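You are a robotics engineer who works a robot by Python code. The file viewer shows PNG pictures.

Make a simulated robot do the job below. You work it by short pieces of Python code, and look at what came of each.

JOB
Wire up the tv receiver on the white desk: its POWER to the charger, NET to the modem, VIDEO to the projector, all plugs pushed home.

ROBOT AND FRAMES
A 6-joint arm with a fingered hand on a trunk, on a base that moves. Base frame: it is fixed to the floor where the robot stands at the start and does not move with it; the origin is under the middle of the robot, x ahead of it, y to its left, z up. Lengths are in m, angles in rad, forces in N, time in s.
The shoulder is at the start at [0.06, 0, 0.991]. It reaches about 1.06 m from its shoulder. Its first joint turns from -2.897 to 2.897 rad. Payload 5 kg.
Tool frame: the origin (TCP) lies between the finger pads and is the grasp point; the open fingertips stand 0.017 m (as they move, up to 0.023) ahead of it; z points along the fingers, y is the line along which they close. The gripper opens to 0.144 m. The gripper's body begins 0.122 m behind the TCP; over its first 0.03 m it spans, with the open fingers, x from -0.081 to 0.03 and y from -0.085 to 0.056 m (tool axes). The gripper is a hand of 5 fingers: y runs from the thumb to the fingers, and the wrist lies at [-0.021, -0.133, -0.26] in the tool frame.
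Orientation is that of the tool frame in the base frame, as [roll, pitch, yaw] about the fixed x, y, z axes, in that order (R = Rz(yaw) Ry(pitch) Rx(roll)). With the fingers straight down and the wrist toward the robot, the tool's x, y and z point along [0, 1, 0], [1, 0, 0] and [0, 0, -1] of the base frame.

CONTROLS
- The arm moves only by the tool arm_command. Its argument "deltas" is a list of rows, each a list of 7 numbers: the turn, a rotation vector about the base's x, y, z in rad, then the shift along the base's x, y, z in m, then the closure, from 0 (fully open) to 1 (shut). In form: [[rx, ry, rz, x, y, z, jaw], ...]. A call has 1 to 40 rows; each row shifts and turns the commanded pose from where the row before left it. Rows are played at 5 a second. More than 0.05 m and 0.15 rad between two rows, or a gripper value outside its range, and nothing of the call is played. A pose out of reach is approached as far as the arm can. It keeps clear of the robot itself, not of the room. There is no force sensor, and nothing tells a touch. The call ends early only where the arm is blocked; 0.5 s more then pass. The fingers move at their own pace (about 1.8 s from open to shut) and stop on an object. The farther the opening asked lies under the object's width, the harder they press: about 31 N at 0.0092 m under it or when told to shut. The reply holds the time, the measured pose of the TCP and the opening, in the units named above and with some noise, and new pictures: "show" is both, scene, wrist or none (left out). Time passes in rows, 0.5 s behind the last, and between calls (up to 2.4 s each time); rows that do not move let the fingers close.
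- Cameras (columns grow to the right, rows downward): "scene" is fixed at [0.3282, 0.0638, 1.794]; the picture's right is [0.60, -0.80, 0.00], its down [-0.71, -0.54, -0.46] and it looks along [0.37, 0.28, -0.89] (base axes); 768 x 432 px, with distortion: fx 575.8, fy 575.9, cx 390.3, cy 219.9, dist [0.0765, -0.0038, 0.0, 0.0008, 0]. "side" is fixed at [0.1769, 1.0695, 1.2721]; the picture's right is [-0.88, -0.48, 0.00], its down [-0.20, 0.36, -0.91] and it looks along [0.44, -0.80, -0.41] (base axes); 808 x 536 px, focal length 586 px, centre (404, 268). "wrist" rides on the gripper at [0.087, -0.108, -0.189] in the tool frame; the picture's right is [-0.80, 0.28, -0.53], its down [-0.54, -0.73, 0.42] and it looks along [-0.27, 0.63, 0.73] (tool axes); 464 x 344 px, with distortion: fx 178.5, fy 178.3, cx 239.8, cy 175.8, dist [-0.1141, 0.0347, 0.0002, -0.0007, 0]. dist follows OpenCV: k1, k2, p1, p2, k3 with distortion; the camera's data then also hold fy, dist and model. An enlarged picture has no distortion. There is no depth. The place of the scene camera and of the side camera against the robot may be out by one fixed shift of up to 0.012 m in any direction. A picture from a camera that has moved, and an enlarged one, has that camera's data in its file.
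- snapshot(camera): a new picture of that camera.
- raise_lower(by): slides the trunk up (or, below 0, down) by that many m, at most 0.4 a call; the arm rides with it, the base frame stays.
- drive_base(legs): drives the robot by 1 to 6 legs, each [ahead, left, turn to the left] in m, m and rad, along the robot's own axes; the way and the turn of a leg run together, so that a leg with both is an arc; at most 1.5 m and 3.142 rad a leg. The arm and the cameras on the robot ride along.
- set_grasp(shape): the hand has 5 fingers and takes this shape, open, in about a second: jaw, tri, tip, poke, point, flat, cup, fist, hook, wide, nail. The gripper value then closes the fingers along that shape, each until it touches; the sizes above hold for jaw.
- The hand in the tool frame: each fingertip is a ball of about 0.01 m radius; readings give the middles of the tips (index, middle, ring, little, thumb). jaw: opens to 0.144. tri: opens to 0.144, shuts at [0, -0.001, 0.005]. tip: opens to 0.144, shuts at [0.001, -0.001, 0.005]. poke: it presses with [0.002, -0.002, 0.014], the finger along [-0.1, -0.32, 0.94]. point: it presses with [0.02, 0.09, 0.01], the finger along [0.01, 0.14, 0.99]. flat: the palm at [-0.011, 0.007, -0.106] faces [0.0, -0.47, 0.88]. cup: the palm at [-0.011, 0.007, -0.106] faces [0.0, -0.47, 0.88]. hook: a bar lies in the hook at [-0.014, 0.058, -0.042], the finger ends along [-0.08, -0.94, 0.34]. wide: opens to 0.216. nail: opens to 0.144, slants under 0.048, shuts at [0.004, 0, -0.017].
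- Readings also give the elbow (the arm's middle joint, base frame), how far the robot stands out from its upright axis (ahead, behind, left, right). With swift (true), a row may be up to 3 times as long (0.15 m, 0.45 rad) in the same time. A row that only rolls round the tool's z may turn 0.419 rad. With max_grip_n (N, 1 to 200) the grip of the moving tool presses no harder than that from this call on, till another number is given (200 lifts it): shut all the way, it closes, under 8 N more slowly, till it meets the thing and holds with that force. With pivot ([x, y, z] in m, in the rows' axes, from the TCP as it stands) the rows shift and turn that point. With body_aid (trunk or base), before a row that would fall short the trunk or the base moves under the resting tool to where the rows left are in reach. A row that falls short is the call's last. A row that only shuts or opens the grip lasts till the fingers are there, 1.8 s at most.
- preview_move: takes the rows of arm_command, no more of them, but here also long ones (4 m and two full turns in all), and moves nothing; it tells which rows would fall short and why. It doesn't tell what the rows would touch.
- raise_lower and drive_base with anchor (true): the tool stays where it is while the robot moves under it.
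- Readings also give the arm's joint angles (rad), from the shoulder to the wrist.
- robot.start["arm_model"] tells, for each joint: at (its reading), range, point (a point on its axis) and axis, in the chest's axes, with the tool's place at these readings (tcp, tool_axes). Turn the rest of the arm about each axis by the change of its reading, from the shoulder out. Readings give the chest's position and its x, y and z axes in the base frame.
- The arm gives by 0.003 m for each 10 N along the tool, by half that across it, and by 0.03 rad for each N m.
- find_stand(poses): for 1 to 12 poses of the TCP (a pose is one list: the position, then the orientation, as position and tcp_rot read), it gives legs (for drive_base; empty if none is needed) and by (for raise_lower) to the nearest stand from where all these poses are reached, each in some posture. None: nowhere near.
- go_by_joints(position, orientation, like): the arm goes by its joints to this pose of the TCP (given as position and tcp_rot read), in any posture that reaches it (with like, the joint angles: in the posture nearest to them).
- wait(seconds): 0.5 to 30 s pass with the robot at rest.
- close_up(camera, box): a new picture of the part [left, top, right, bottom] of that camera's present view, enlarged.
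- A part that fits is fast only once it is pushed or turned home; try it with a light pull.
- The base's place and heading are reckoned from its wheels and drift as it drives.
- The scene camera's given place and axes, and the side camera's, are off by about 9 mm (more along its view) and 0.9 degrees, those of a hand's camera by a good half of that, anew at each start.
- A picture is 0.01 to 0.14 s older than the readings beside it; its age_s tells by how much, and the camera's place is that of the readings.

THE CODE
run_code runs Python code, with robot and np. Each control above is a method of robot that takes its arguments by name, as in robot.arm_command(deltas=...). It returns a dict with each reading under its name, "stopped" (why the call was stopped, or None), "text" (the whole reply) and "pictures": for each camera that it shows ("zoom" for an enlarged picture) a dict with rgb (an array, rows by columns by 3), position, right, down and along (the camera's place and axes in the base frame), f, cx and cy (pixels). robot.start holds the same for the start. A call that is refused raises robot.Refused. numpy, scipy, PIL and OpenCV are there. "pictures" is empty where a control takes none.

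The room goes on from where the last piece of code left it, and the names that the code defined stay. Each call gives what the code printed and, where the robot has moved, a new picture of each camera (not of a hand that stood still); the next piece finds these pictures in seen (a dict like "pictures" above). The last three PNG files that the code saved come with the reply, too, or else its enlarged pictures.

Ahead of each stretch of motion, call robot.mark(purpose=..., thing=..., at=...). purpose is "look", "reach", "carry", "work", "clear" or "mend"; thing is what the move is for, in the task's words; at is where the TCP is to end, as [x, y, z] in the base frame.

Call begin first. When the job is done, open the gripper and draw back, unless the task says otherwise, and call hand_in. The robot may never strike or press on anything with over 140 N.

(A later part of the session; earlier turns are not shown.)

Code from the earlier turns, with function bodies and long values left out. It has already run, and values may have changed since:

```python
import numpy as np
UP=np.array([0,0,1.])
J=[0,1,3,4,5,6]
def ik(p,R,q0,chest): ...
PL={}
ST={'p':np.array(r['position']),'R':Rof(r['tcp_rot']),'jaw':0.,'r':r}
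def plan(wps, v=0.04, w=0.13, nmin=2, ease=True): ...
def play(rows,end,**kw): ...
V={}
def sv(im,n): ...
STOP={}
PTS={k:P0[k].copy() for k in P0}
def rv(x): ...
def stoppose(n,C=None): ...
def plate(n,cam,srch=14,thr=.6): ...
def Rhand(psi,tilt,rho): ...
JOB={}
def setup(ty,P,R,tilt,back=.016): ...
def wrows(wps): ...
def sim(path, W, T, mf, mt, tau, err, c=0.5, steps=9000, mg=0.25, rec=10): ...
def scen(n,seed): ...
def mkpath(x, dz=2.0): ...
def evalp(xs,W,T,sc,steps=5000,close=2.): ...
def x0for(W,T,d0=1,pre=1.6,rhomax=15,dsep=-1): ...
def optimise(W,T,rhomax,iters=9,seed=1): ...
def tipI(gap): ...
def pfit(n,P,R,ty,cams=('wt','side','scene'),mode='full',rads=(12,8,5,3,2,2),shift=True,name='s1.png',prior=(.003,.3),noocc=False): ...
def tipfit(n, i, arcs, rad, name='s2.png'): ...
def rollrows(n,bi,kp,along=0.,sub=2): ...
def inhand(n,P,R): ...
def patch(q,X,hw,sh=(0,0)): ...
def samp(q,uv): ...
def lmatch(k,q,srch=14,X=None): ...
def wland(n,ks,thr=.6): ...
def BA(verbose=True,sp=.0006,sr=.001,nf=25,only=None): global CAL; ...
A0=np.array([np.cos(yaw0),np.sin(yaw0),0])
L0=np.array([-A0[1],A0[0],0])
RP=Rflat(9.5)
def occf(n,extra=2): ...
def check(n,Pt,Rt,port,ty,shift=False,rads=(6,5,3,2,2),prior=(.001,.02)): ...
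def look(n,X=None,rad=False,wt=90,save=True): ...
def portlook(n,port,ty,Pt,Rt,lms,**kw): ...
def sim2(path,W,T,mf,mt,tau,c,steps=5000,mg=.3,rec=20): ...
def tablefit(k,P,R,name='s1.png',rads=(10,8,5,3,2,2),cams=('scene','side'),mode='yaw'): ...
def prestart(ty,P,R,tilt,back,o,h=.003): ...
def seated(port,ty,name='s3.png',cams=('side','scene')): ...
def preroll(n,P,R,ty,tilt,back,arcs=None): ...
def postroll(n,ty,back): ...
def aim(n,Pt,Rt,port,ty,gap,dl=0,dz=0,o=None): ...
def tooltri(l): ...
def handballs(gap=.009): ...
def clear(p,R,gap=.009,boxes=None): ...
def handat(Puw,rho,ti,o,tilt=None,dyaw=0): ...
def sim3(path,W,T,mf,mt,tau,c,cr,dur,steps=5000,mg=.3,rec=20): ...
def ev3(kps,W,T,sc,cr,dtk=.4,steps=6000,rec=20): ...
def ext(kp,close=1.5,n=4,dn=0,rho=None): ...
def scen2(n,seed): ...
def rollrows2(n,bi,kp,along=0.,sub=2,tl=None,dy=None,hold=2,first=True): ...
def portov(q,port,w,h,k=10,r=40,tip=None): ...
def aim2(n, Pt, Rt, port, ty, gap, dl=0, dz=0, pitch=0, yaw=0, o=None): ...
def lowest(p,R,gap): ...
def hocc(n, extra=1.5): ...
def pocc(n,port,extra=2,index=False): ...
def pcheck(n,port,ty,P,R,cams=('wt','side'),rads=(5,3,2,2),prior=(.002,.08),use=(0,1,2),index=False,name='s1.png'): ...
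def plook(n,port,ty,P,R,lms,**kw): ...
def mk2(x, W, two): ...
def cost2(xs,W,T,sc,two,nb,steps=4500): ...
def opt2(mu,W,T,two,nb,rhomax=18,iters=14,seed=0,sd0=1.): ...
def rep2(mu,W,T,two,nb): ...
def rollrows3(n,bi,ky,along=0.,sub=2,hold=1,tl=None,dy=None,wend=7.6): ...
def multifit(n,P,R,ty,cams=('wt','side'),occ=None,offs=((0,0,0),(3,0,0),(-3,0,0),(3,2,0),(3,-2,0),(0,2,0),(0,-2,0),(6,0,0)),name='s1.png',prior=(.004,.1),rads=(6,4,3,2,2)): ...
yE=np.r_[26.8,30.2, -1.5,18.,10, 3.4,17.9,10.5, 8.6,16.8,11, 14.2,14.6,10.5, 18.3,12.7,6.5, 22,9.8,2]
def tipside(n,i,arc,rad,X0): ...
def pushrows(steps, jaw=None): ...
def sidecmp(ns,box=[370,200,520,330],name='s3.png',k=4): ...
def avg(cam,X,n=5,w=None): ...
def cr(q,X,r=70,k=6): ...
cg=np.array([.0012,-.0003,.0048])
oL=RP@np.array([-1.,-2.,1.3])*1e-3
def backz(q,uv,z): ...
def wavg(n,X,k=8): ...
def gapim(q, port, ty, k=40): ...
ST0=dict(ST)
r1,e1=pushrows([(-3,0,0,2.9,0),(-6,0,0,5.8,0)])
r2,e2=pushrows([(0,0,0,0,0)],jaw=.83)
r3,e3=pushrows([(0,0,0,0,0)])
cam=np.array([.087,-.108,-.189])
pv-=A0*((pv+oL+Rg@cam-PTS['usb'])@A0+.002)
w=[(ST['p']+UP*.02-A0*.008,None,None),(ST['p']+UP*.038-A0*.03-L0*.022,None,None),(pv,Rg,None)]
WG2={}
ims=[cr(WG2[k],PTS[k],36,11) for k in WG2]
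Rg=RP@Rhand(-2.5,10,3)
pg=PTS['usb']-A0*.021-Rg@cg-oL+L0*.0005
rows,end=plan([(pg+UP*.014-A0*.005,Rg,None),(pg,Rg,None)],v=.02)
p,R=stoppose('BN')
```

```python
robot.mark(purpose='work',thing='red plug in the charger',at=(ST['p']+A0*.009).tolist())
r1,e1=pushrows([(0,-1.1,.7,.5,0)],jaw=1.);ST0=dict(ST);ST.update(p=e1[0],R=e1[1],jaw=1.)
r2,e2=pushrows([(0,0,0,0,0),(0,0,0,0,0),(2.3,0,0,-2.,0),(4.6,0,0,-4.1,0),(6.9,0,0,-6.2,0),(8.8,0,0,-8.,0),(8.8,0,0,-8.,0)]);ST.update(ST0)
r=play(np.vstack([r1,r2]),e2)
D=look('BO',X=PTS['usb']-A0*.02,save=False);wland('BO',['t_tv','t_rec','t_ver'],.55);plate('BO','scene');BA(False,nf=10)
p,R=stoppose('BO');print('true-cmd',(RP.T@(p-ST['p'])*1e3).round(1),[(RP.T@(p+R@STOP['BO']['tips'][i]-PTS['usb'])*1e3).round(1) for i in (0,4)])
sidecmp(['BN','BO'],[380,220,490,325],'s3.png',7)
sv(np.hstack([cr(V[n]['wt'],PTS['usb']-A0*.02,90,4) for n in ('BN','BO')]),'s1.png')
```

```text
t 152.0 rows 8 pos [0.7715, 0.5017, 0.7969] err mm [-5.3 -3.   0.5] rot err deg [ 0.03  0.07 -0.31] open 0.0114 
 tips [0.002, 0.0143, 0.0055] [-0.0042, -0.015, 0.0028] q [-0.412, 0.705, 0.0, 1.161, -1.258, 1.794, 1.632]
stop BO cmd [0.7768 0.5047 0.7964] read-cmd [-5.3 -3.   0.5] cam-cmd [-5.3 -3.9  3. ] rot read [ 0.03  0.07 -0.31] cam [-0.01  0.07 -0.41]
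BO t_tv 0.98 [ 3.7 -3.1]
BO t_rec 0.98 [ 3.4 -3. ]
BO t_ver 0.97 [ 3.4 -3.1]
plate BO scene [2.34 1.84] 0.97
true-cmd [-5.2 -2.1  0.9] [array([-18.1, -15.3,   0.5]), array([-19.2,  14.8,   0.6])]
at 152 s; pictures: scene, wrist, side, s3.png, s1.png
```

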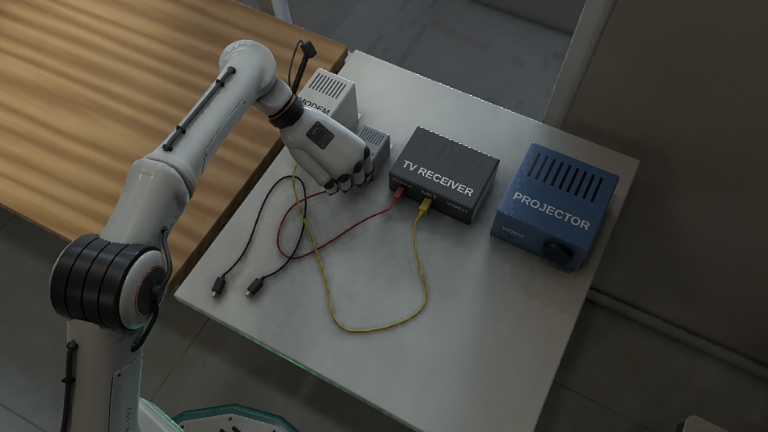

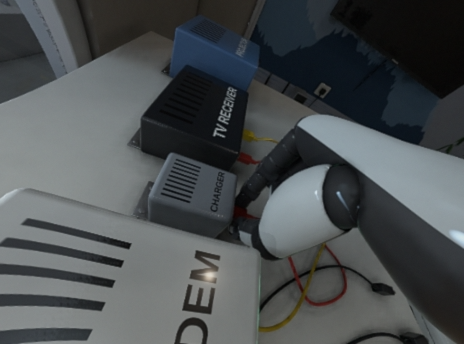

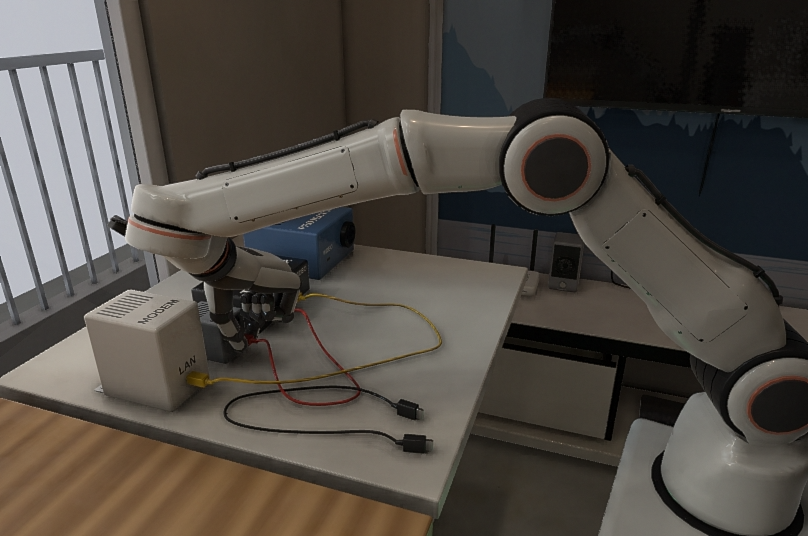

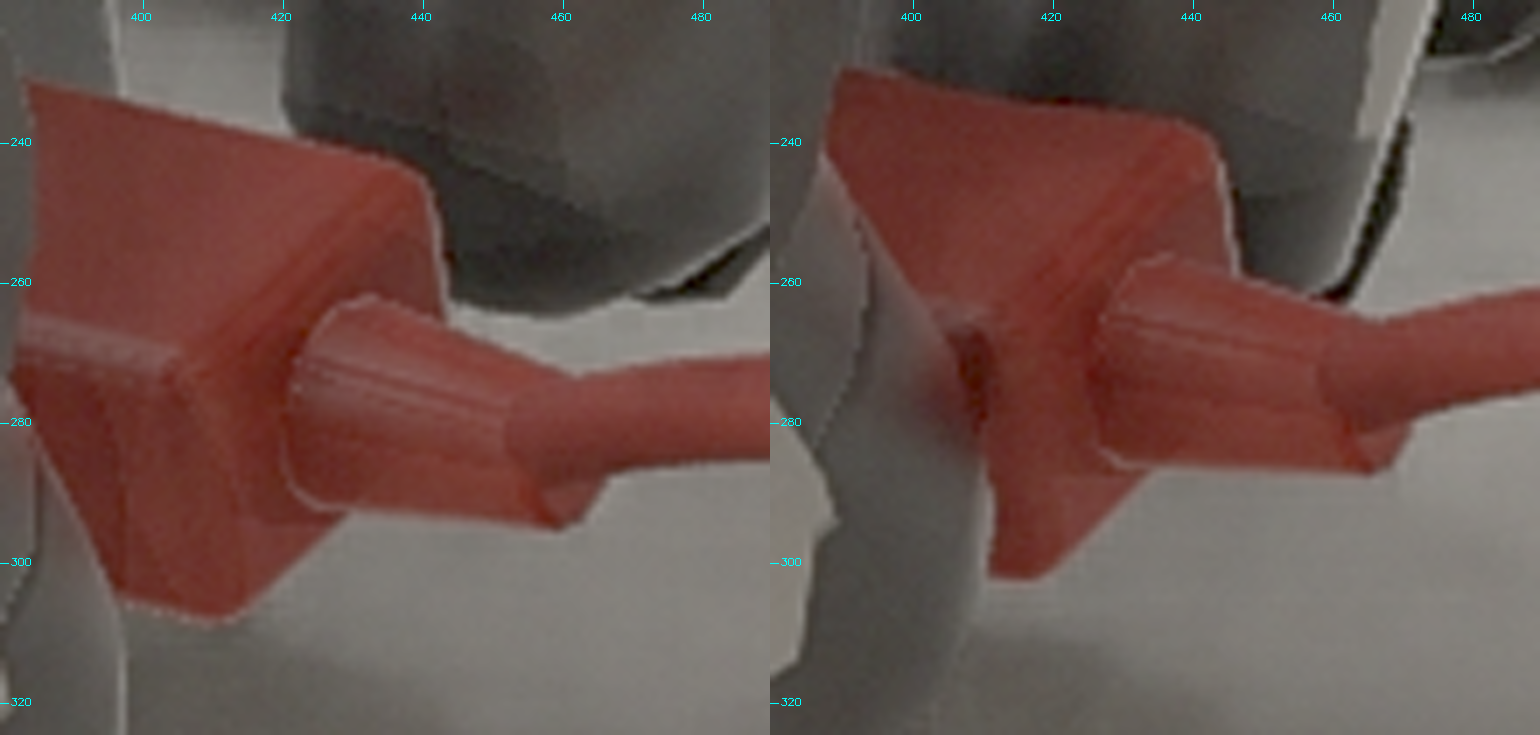

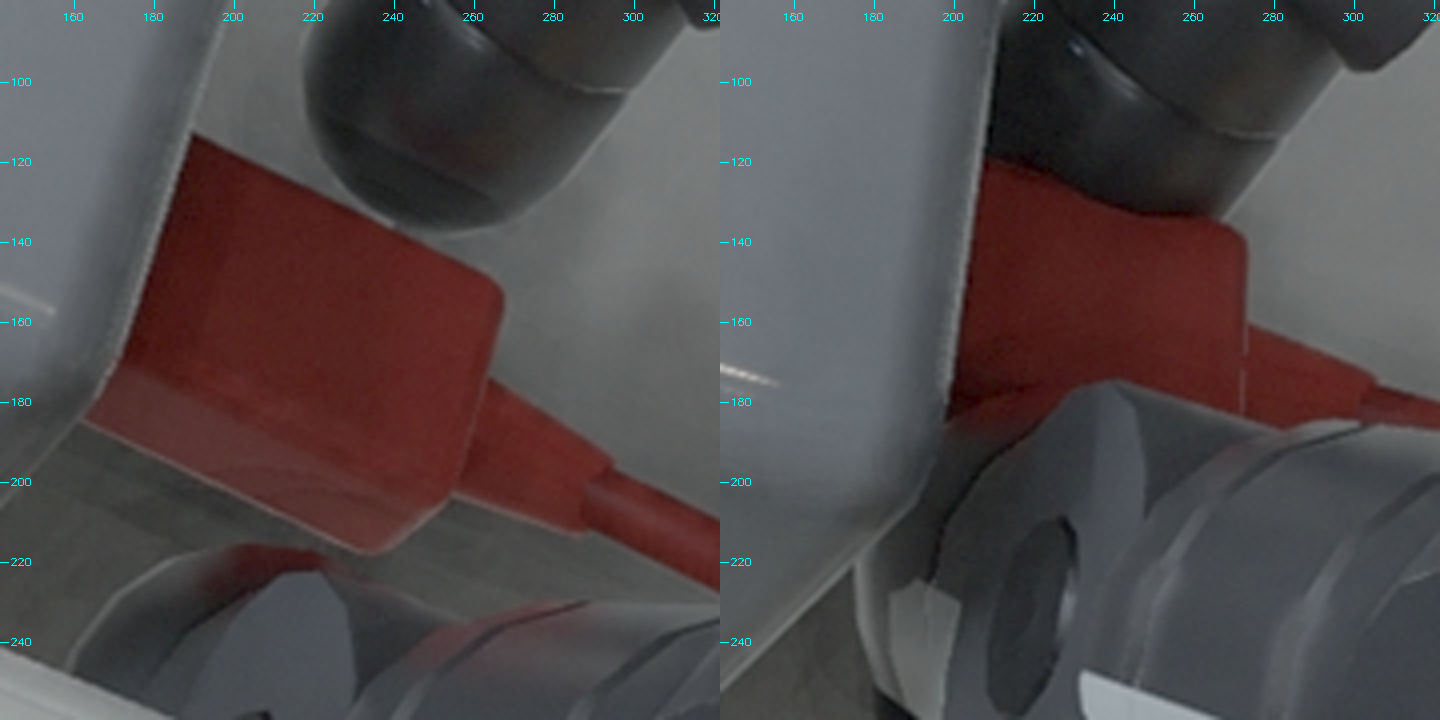

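```python
for n in ('BN','BO'):
    pcheck(n,'usb','redA',PTS['usb'],RP,use=(0,2),rads=(8,5,3,2,2),name='s1.png' if n=='BN' else 's2.png')
```

```text
in hand: front [21.5 -0.4  7.6] angles [ 1.32 -8.48  3.32] tips in plug frame [array([-22.1, -22.8,  -0.8]), array([-21.5,  24.7,  -1. ])]
tip (in,left,up) [9.49 0.25 0.55] front [-0.02  0.5   0.33] angles [-1.48  1.31  0.25] e 0.24
in hand: front [16.9 -4.5  7.2] angles [13.19 -8.78  4.88] tips in plug frame [array([-18.8, -14.9,   0.1]), array([-18.6,  15.1,   0.3])]
tip (in,left,up) [9.51 0.97 0.42] front [0.01 0.53 0.39] angles [ 2.67  0.2  -0.22] e 0.26
at 152 s; pictures: s1.png, s2.png
```

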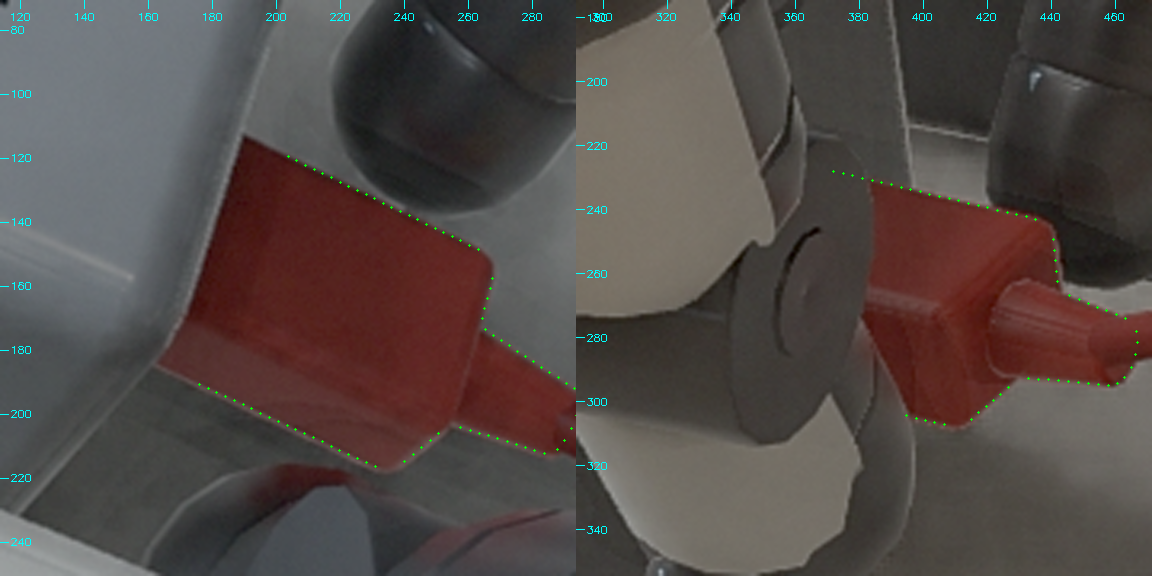

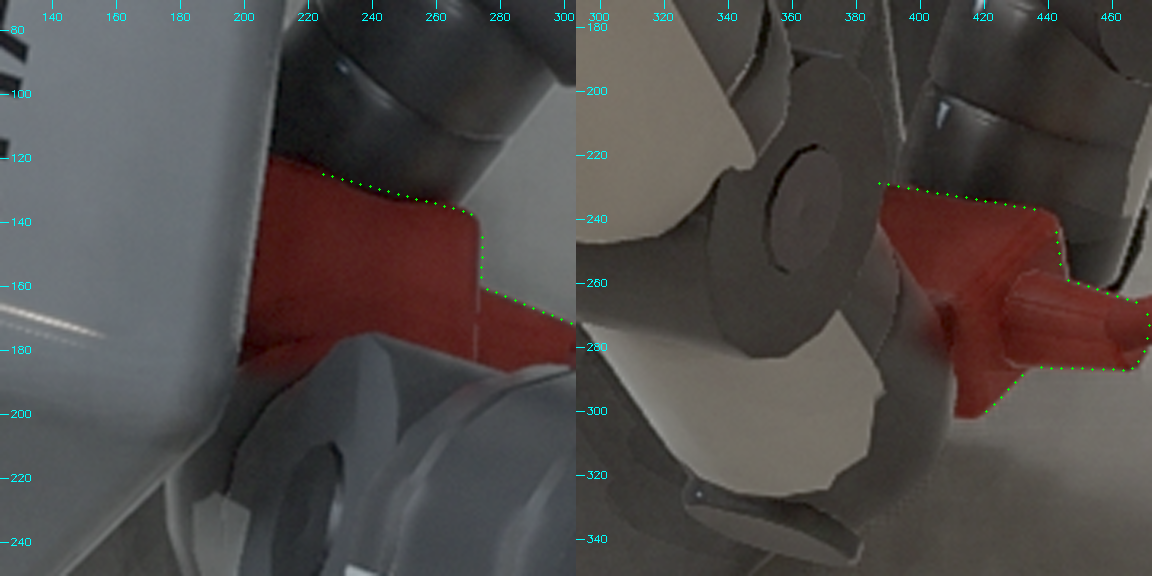

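```python
robot.mark(purpose='work',thing='red plug in the charger',at=ST['p'].tolist())
r=play(*pushrows([(.4,.6,0,-1.,0),(.8,1.1,0,-1.8,0),(.8,1.1,0,-1.8,0)]))
Pt,Rt,P,R=plook('BP','usb','redA',PTS['usb'],RP,['t_tv','t_rec','t_ver'],use=(0,2),rads=(8,5,3,2,2))
sidecmp(['BN','BO','BP'],[400,220,490,325],'s3.png',6)
```

```text
t 152.8 rows 3 pos [0.772, 0.5026, 0.7978] err mm [-5.4 -3.4  1.4] rot err deg [-0.07  0.31 -0.19] open 0.0115 
 tips [0.002, 0.0143, 0.0055] [-0.0032, -0.0148, 0.0038] q [-0.412, 0.724, 0.0, 1.127, -1.269, 1.834, 1.623]
stop BP cmd [0.7774 0.506  0.7964] read-cmd [-5.4 -3.4  1.4] cam-cmd [-5.6 -3.   1.7] rot read [-0.07  0.31 -0.19] cam [ 0.09  0.26 -0.1 ]
plate BP scene [3.73 1.46] 0.97
BP t_tv 0.98 [-0.7  2.6]
BP t_rec 0.98 [-1.   1.7]
BP t_ver 0.97 [-0.9  1.3]
true-cmd (in,left,up) [-5.9 -2.1  1.1]
in hand: front [16.9 -4.3  7.1] angles [13.24 -7.96  5.84] tips in plug frame [array([-18.8, -14.7,   0.5]), array([-17.4,  14.8,  -0.6])]
tip (in,left,up) [9.61 1.19 0.77] front [0.1  0.98 0.63] angles [1.27 0.85 0.85] e 0.22
at 153 s; pictures: scene, wrist, side, s2.png, s1.png, s3.png
```

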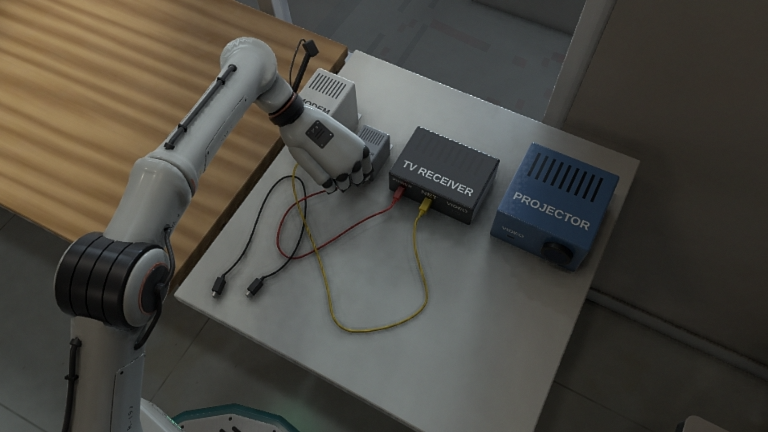

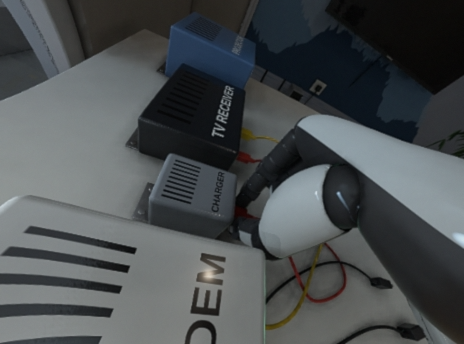

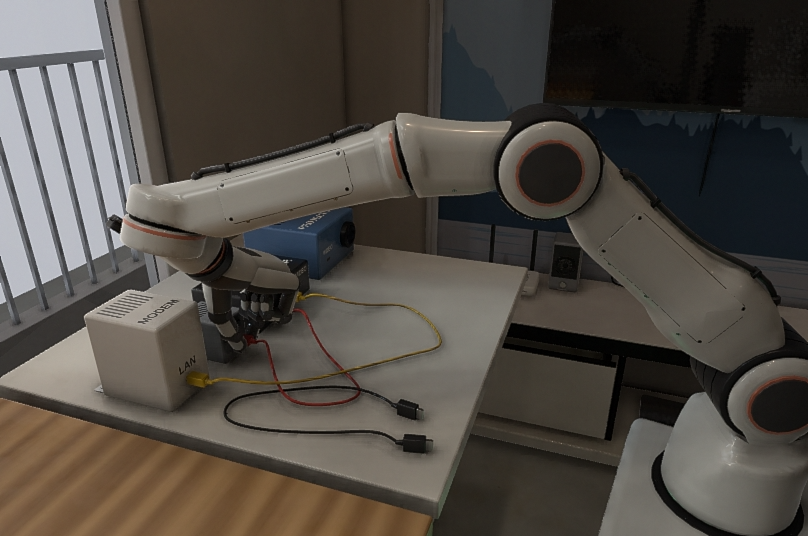

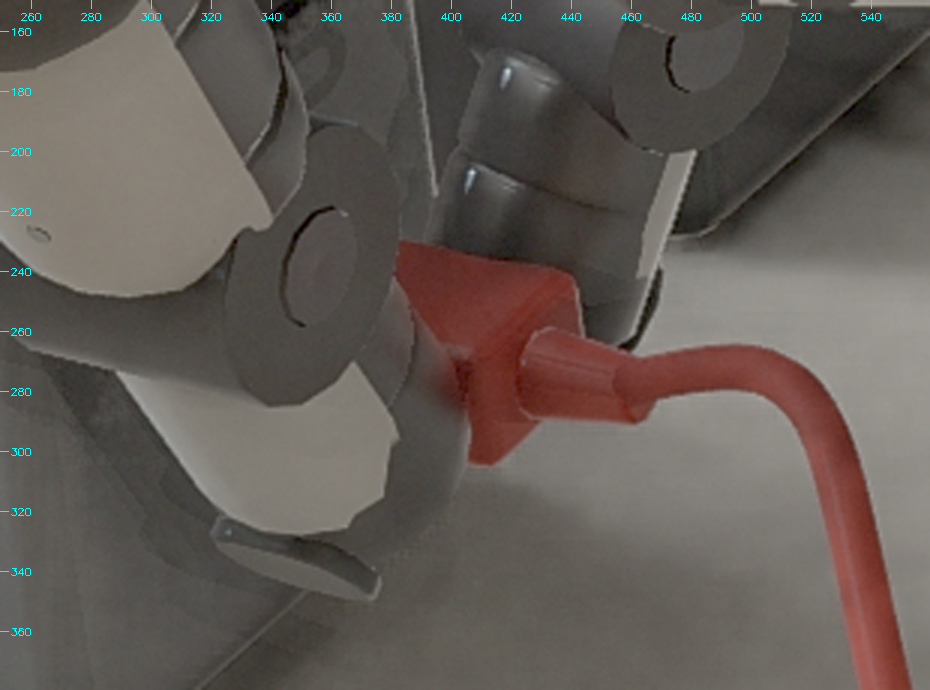

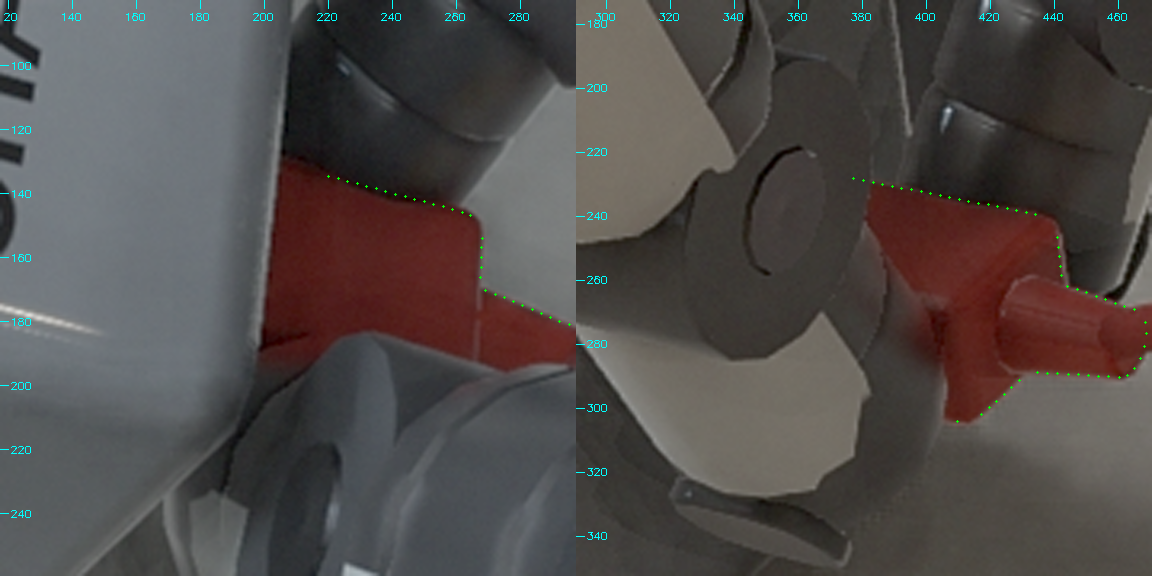

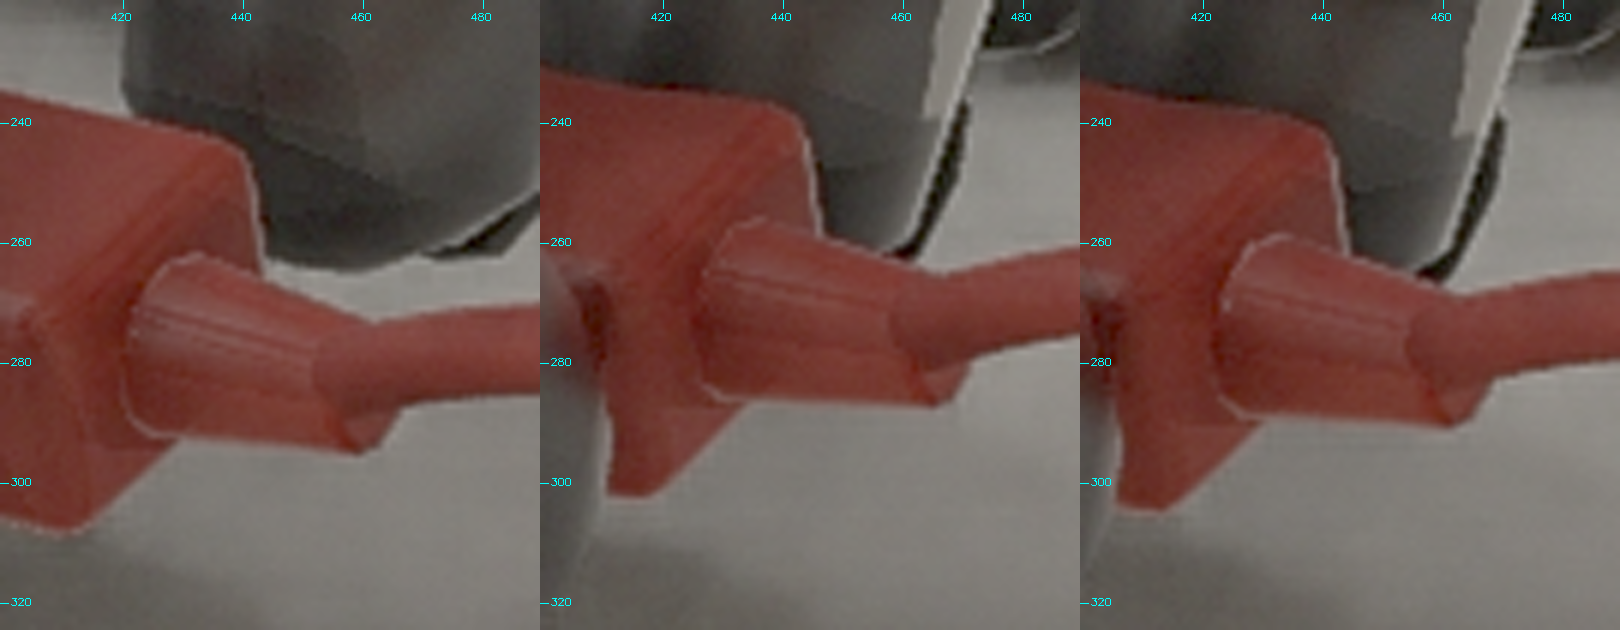

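```python
ST0=dict(ST)
r1,e1=pushrows([(-3,0,0,2.9,0),(-6,0,0,5.8,0)]);ST.update(p=e1[0],R=e1[1])
r2,e2=pushrows([(0,0,0,0,0)],jaw=.82);ST.update(p=e2[0],R=e2[1],jaw=.82)
r3,e3=pushrows([(0,0,0,0,0)])
Rv=RP@Rhand(-2,10,3);pv=ST['p']+UP*.04;pv-=A0*((pv+oL+Rv@cam-PTS['usb'])@A0+.002)
r4,e4=plan([(ST['p']+UP*.02-A0*.008,None,None),(pv,Rv,None)],v=.025);ST.update(ST0)
robot.mark(purpose='clear',thing='red plug in the charger',at=pv.tolist())
r=play(np.vstack([r1,r2,r3,r4]),e4)
D=look('BQ',X=PTS['usb']-A0*.02,save=False)
WG3={}
for k in ('lan','usb','pow','net'):
    q=wavg('BQ',PTS[k]);WG3[k]=q
sv(np.hstack([gapim(WG3[k],k,t) for k,t in (('lan','yel'),('usb','redA'),('pow','redC'),('net','yel'))]),'s1.png')
sidecmp(['BN','BP','BQ'],[400,220,490,325],'s3.png',6)
```

```text
t 156.1 rows 10 pos [0.7317, 0.4971, 0.8391] err mm [-0.7 -1.1  2.7] rot err deg [ 0.06 -0.21 -0.  ] open 0.0248 
 tips [0.0014, 0.0238, 0.0059] [-0.0017, -0.0231, 0.005] q [-0.429, 0.478, 0.0, 1.414, -1.227, 1.658, 1.62]
stop BQ cmd [0.7324 0.4982 0.8364] read-cmd [-0.7 -1.1  2.7] cam-cmd [-0.7 -3.1  3.7] rot read [ 0.06 -0.21 -0.  ] cam [ 0.07 -0.17 -0.07]
at 156 s; pictures: scene, wrist, side, s1.png, s3.png
```

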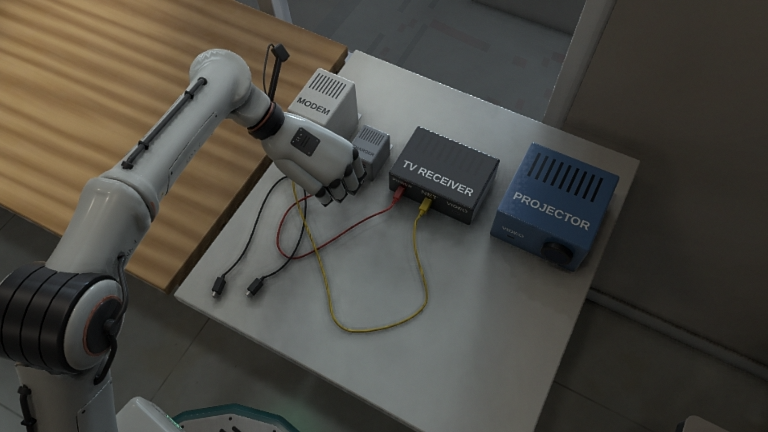

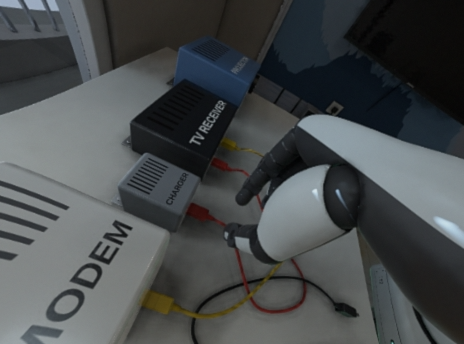

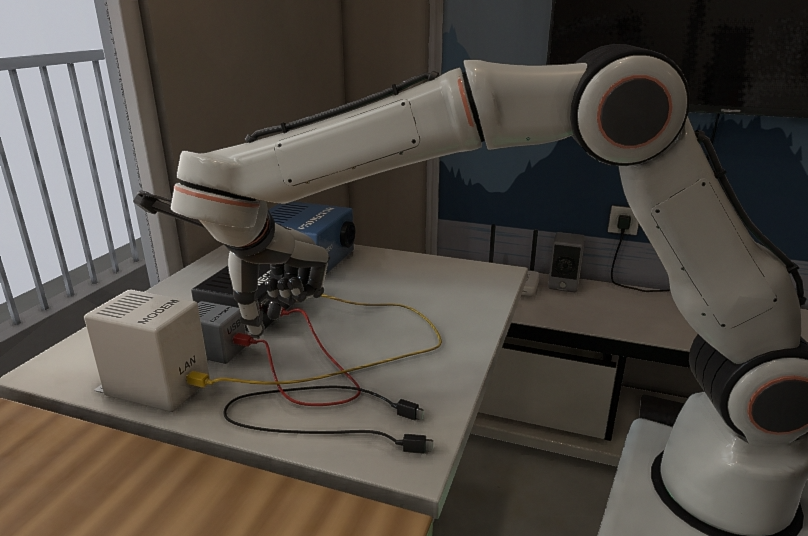

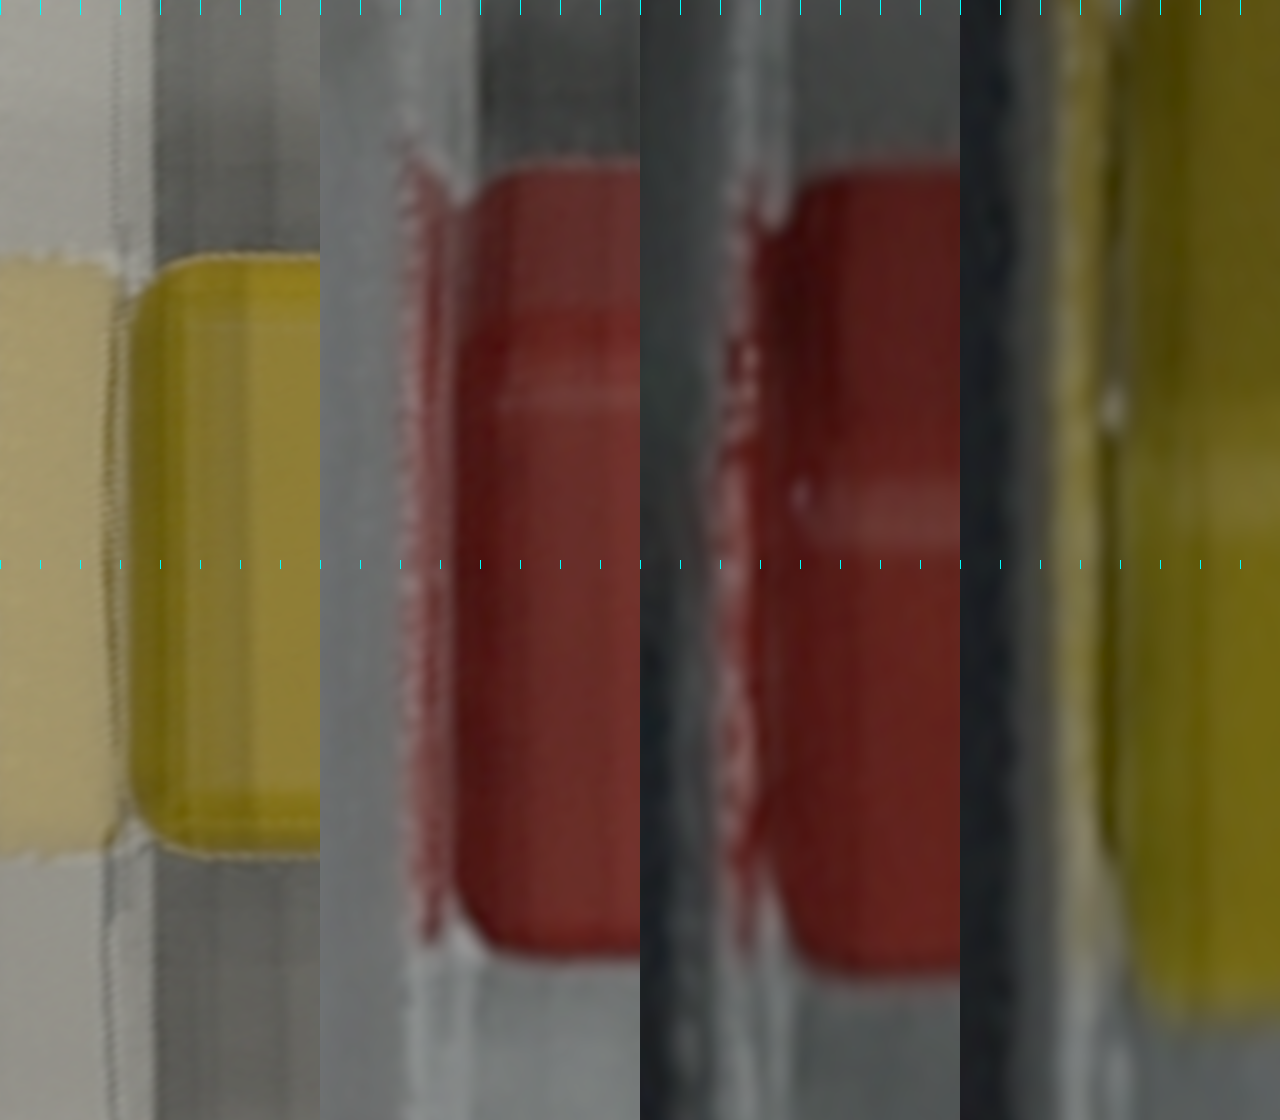

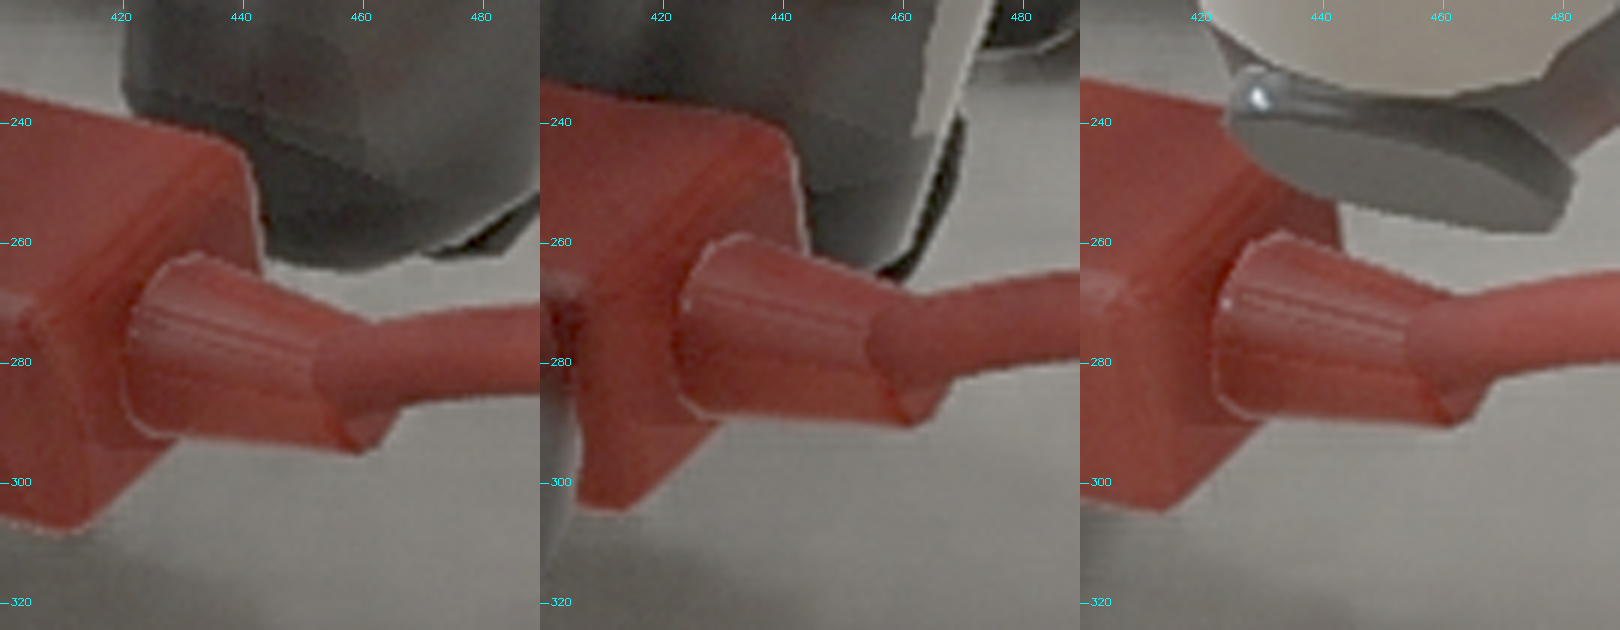

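```python
import time
b0=np.array([31,35.2, -1.5,23,10, 4.5,22.8,10.5, 11,21,11, 17.5,17.6,10.5, 22.7,14,6.5, 27,10,2.])
t=time.time();rep2(b0,19,13,False,None);print(time.time()-t)
bA=opt2(b0,19,13,False,None,iters=10);print(time.time()-t);print(bA.round(1).tolist())
rep2(yE,14.1,13.9,False,None)
```

```text
cost 0.141 ok 1.0 [89. 89. 89. 90. 91.]
[[ -1.5  28.  -36.5  23.9  10.   35.2]
 [ -1.5  23.  -36.5  18.9  10.   35.2]
 [  4.5  22.8 -30.4  18.4  10.5  35.2]
 [ 11.   21.  -23.9  16.3  11.   35.2]
 [ 17.5  17.6 -17.4  13.2  10.5  35.2]
 [ 22.7  14.  -12.4  12.    6.5  35.2]
 [ 27.   10.   -8.2  10.8   2.   35.2]
 [ 27.5   8.4  -7.7  10.1   0.5  35.2]
 [ 27.5   8.4  -7.7  10.1   0.5  35.2]]
[[  0.1  -6.5   9.4   3.6   0.    5.  -30.   18.5  14.4   0.   28.1  23.9]
 [  1.6  -6.3   9.1  10.2   0.    4.5 -30.3  17.8  12.   10.5  26.8  22. ]
 [ 18.6  -3.3  10.2   9.5   0.    2.2 -29.3  17.8   1.9  10.1  26.4  21.3]
 [ 39.7   0.6  10.5   9.2   0.   -0.5 -24.3  17.9  -8.5   9.9  24.6  19.3]
 [ 61.7   4.    9.3   7.6   0.2  -3.5 -15.7  18.1 -15.4   8.6  20.7  16.1]
 [ 76.    6.3   7.8   4.2   6.4  -5.  -12.8  18.4 -17.    9.   16.9  16.2]
 [ 88.8   8.4   6.2   2.8   9.8  -6.5 -10.4  18.5 -18.2  10.2  13.1  16.1]
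 [ 89.7   8.8   6.1   3.3  10.2  -5.7  -9.5  18.5 -18.5  11.4  11.9  15.5]
 [ 89.9   8.9   6.2   4.1  10.   -5.4  -8.7  18.4 -18.8  10.2  11.5  14.8]]
3.078477621078491
cost 0.0 ok 1.0 [89. 89. 89. 90. 91.]
[[ -2.8  28.8 -36.8  21.   16.3  34.8]
 [ -2.8  23.8 -36.8  16.   16.3  34.8]
 [  3.7  23.7 -30.3  15.9  16.2  34.8]
 [ 10.5  21.6 -23.8  15.1  14.1  34.8]
 [ 16.3  18.6 -17.5  10.1  17.4  34.8]
 [ 22.2  15.1 -12.2   9.3  12.8  34.8]
 [ 26.2  10.8  -8.5   7.6   8.6  34.8]
 [ 26.7   8.4  -8.1  10.1   0.5  34.8]
 [ 26.7   8.4  -8.1  10.1   0.5  34.8]]
[[  0.   -6.5   9.5   0.    0.    3.7 -30.3  19.3  11.5   0.   28.8  21. ]
 [  1.   -6.4   9.2   8.7   0.    3.4 -30.4  17.9   9.    9.   27.1  18.7]
 [ 18.5  -3.2  10.2   8.4   0.    1.2 -28.4  18.   -0.7   9.2  26.9  18.6]
 [ 39.    0.5  10.5   8.8   0.   -1.  -23.5  17.9  -9.1   9.7  25.2  18. ]
 [ 57.8   3.8   9.5   8.3   1.8  -3.9 -15.   18.  -15.8  10.8  22.4  13.8]
 [ 72.6   6.5   8.1   5.7   8.1  -5.4 -12.2  18.3 -17.3  11.2  18.7  14.5]
 [ 88.1   8.6   6.2   6.4   9.9  -7.4  -7.7  18.  -19.1  11.2  14.3  13.2]
 [ 90.    8.9   6.2   6.8   9.4  -5.6  -8.3  18.1 -19.   10.3  11.7  14.5]
 [ 90.    8.9   6.2   7.2   9.4  -5.1  -7.7  18.1 -19.1   8.6  11.3  13.9]]
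24.99858593940735
[31.0, 34.8, -2.8, 23.8, 16.3, 3.7, 23.7, 16.2, 10.5, 21.6, 14.1, 16.3, 18.6, 17.4, 22.2, 15.1, 12.8, 26.2, 10.8, 8.6]
cost 0.011 ok 1.0 [87. 87. 88. 90. 92.]
[[ -1.5  23.  -31.5  19.7  10.   30.2]
 [ -1.5  18.  -31.5  14.7  10.   30.2]
 [  3.4  17.9 -26.6  14.4  10.5  30.2]
 [  8.6  16.8 -21.4  13.   11.   30.2]
 [ 14.2  14.6 -15.8  11.1  10.5  30.2]
 [ 18.3  12.7 -11.9  11.3   6.5  30.2]
 [ 22.    9.8  -8.2  10.7   2.   30.2]
 [ 22.5   8.4  -7.7  10.1   0.5  30.2]
 [ 22.5   8.4  -7.7  10.1   0.5  30.2]]
[[  0.2  -7.    7.    4.5   0.    5.4 -24.6  15.9  12.7   0.   23.1  19.7]
 [  2.   -6.8   6.7  10.3   0.    4.9 -25.   15.3  10.4  10.6  21.8  17.9]
 [ 19.1  -4.3   8.    9.6   0.    2.8 -24.2  15.4   1.7  10.5  21.6  17.5]
 [ 40.3  -1.1   8.8   9.    0.    0.2 -20.1  15.5  -7.3  10.4  20.6  16.2]
 [ 57.8   1.9   8.6   6.    4.6  -1.7 -15.8  15.8 -11.9  11.6  18.5  15.6]
 [ 71.5   4.2   7.9   4.1   8.4  -3.3 -13.8  16.  -13.7  11.1  16.2  16.5]
 [ 87.    6.4   6.6   4.5  10.2  -5.4 -10.9  15.9 -15.7  10.6  13.   16.4]
 [ 89.1   6.7   6.6   5.2  10.1  -5.2  -9.4  15.9 -16.3  11.5  12.   15.7]
 [ 89.7   6.8   6.6   5.9   9.7  -4.9  -8.3  15.8 -16.6  10.2  11.6  14.9]]
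at 156 s; pictures: none, as the robot has not moved
```

```python
bM=np.array([31,34.6, -2.1,23.2,12, 4.1,23.1,12.5, 10.7,21.2,12.5, 16.9,18,12.5, 22.4,14.3,8.5, 26.6,10.2,3.5]);rep2(bM,19,13,False,None)
kyB=mk2(bM,19,False);chest=np.array([0.0423,0.3823,0.8805]);g0=.0146;ti=np.array([.0017,g0/2+.0093,.0057]);oY=np.array([-.0005,-.0017,.002])
def qpath(rows,q0=None,p=None,R=None):
    p=ST['p'].copy() if p is None else p.copy();R=ST['R'].copy() if R is None else R.copy();q=np.array(ST['r']['joint angles']) if q0 is None else q0;out=[]
    for r_ in rows:
        p=p+r_[3:6];R=rv(r_[:3])@R;q1,e=ik(p,R,q,chest);print(p.round(3),q1[J].round(2),'dq %.2f'%np.abs(q1-q).max(),'e %.4f'%e,clear(p,R,.015)[0]);q=q1
    return q
P,R=PL['blkL'];setup('blk',P,R,8,.017);ph,Rh=handat([kyB[1,0]*1e-3,.019+.0094+.004],kyB[1,4],ti,oY);psi=JOB['psi']%360;print(ph,psi)
w=[(ST['p']+np.array([-.04,0,.02]),Rhand(35,8,5),None),(np.array([.62,.51,.865]),Rhand(85,5,8),None),(np.array([.53,.535,.855]),Rhand(135,6,10),None),(ph+np.array([.012,-.003,.035]),Rhand(psi-15,8,12),1-(bM[1]-20)/144),(ph,Rh,None)]
rows,end=plan(w,v=.04,w=.135)
qpath(rows);print(robot.preview_move(deltas=rows.tolist())['text'])
```

```text
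cost 0.036 ok 1.0 [88. 89. 89. 90. 91.]
[[ -2.1  28.2 -36.3  23.   12.   34.6]
 [ -2.1  23.2 -36.3  18.   12.   34.6]
 [  4.1  23.1 -30.1  17.6  12.5  34.6]
 [ 10.7  21.2 -23.5  15.7  12.5  34.6]
 [ 16.9  18.  -17.3  12.5  12.5  34.6]
 [ 22.4  14.3 -12.1  11.2   8.5  34.6]
 [ 26.6  10.2  -8.   10.1   3.5  34.6]
 [ 27.1   8.4  -7.5  10.1   0.5  34.6]
 [ 27.1   8.4  -7.5  10.1   0.5  34.6]]
[[  0.1  -6.5   9.5   1.8   0.    4.4 -29.8  18.7  13.5   0.   28.2  23. ]
 [  1.4  -6.3   9.2   9.9   0.    4.  -30.1  17.8  11.1  10.2  26.9  21. ]
 [ 18.6  -3.2  10.2   9.2   0.    1.7 -28.8  17.9   1.2   9.9  26.6  20.5]
 [ 39.6   0.6  10.5   9.3   0.   -0.9 -23.7  17.9  -8.6  10.1  24.9  18.8]
 [ 59.9   3.9   9.4   8.1   0.8  -3.5 -15.7  18.  -14.9   9.6  21.4  15.7]
 [ 74.    6.3   7.9   4.9   7.7  -5.1 -13.2  18.3 -16.6  10.5  17.7  16.1]
 [ 88.    8.5   6.1   4.4  10.9  -6.8 -10.5  18.3 -18.   11.2  13.6  15.9]
 [ 89.4   8.8   6.1   4.9  11.   -5.9  -9.9  18.3 -18.3  12.1  12.1  15.8]
 [ 89.7   8.9   6.1   5.6  10.7  -5.5  -9.1  18.3 -18.6  10.9  11.8  15.1]]
[0.4586 0.5519 0.7928] 201.98
[0.73  0.498 0.838] [-0.44  0.47  1.43 -1.23  1.64  1.62] dq 0.02 e 0.0000 (np.float64(28.2), 'index', 'usbplug')
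[0.725 0.498 0.841] [-0.44  0.42  1.49 -1.22  1.58  1.6 ] dq 0.06 e 0.0000 (np.float64(33.4), 'index', 'usbplug')
[0.715 0.498 0.847] [-0.44  0.35  1.58 -1.21  1.48  1.57] dq 0.10 e 0.0000 (np.float64(42.1), 'index', 'usbplug')
[0.704 0.498 0.852] [-0.44  0.28  1.67 -1.19  1.37  1.53] dq 0.11 e 0.0000 (np.float64(51.6), 'index', 'usbplug')
[0.693 0.498 0.856] [-0.44  0.2   1.76 -1.17  1.26  1.48] dq 0.11 e 0.0000 (np.float64(60.1), 'index', 'usbplug')
[0.683 0.499 0.858] [-0.43  0.13  1.85 -1.15  1.13  1.43] dq 0.12 e 0.0000 (np.float64(67.8), 'index', 'usbplug')
[0.672 0.5   0.86 ] [-0.41  0.06  1.93 -1.12  1.01  1.37] dq 0.12 e 0.0000 (np.float64(75.5), 'index', 'usbplug')
[0.662 0.501 0.862] [-0.4  -0.    2.   -1.08  0.89  1.3 ] dq 0.12 e 0.0000 (np.float64(83.3), 'index', 'usbplug')
[0.651 0.503 0.863] [-0.37 -0.06  2.06 -1.02  0.77  1.19] dq 0.12 e 0.0000 (np.float64(91.4), 'index', 'usbplug')
[0.64  0.506 0.864] [-0.34 -0.11  2.11 -0.92  0.66  1.05] dq 0.14 e 0.0000 (np.float64(100.0), 'index', 'usbplug')
[0.629 0.508 0.865] [-0.31 -0.16  2.16 -0.78  0.55  0.86] dq 0.20 e 0.0000 (np.float64(108.9), 'index', 'usbplug')
[0.617 0.511 0.865] [-0.27 -0.2   2.2  -0.55  0.46  0.57] dq 0.28 e 0.0000 (np.float64(118.4), 'index', 'usbplug')
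[0.604 0.514 0.865] [-0.22 -0.24  2.23 -0.21  0.41  0.16] dq 0.41 e 0.0000 (np.float64(129.2), 'index', 'usbplug')
[0.59  0.517 0.864] [-0.17 -0.26  2.26  0.16  0.42 -0.32] dq 0.48 e 0.0000 (np.float64(141.8), 'index', 'usbplug')
[0.576 0.522 0.862] [-0.13 -0.28  2.28  0.45  0.48 -0.74] dq 0.42 e 0.0000 (np.float64(155.7), 'index', 'usbplug')
[0.562 0.526 0.86 ] [-0.08 -0.28  2.29  0.61  0.59 -1.06] dq 0.32 e 0.0000 (np.float64(170.5), 'index', 'usbplug')
[0.548 0.53  0.858] [-0.04 -0.28  2.3   0.7   0.72 -1.31] dq 0.25 e 0.0000 (np.float64(174.7), 'curl', 'usbplug')
[0.536 0.533 0.856] [-0.   -0.26  2.29  0.72  0.85 -1.52] dq 0.20 e 0.0000 (np.float64(177.4), 'curl', 'usbplug')
[0.525 0.536 0.854] [ 0.03 -0.23  2.27  0.71  0.98 -1.69] dq 0.17 e 0.0000 (np.float64(179.8), 'curl', 'usbplug')
[0.516 0.539 0.852] [ 0.05 -0.18  2.24  0.67  1.11 -1.84] dq 0.15 e 0.0000 (np.float64(182.6), 'curl', 'usbplug')
[0.506 0.541 0.849] [ 0.06 -0.14  2.2   0.62  1.23 -1.97] dq 0.13 e 0.0000 (np.float64(186.4), 'curl', 'usbplug')
[0.498 0.543 0.846] [ 0.06 -0.09  2.16  0.56  1.35 -2.1 ] dq 0.12 e 0.0000 (np.float64(191.1), 'curl', 'usbplug')
[0.489 0.544 0.842] [ 0.06 -0.03  2.12  0.5   1.46 -2.21] dq 0.12 e 0.0000 (np.float64(196.8), 'curl', 'usbplug')
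[0.482 0.546 0.838] [ 0.05  0.02  2.08  0.43  1.56 -2.33] dq 0.11 e 0.0000 (np.float64(203.5), 'curl', 'usbplug')
[0.475 0.548 0.832] [ 0.03  0.07  2.03  0.36  1.65 -2.44] dq 0.11 e 0.0000 (np.float64(211.1), 'curl', 'usbplug')
[0.468 0.55  0.823] [ 0.    0.13  1.99  0.28  1.73 -2.54] dq 0.11 e 0.0000 (np.float64(217.6), 'curl2', 'usbplug')
[0.463 0.551 0.808] [-0.02  0.18  1.97  0.23  1.77 -2.63] dq 0.09 e 0.0000 (np.float64(220.6), 'curl2', 'usbplug')
[0.46  0.552 0.797] [-0.04  0.22  1.95  0.19  1.79 -2.69] dq 0.05 e 0.0000 (np.float64(222.9), 'curl2', 'usbplug')
[0.459 0.552 0.793] [-0.05  0.23  1.95  0.18  1.8  -2.71] dq 0.02 e 0.0000 (np.float64(224.0), 'curl2', 'usbplug')
every row is in reach
fingertips at the last pose, as now bent (base frame): [[0.447, 0.572, 0.793], [0.484, 0.541, 0.856], [0.51, 0.544, 0.864], [0.527, 0.548, 0.869], [0.466, 0.529, 0.784]]
at 156 s; pictures: scene, wrist, side
```

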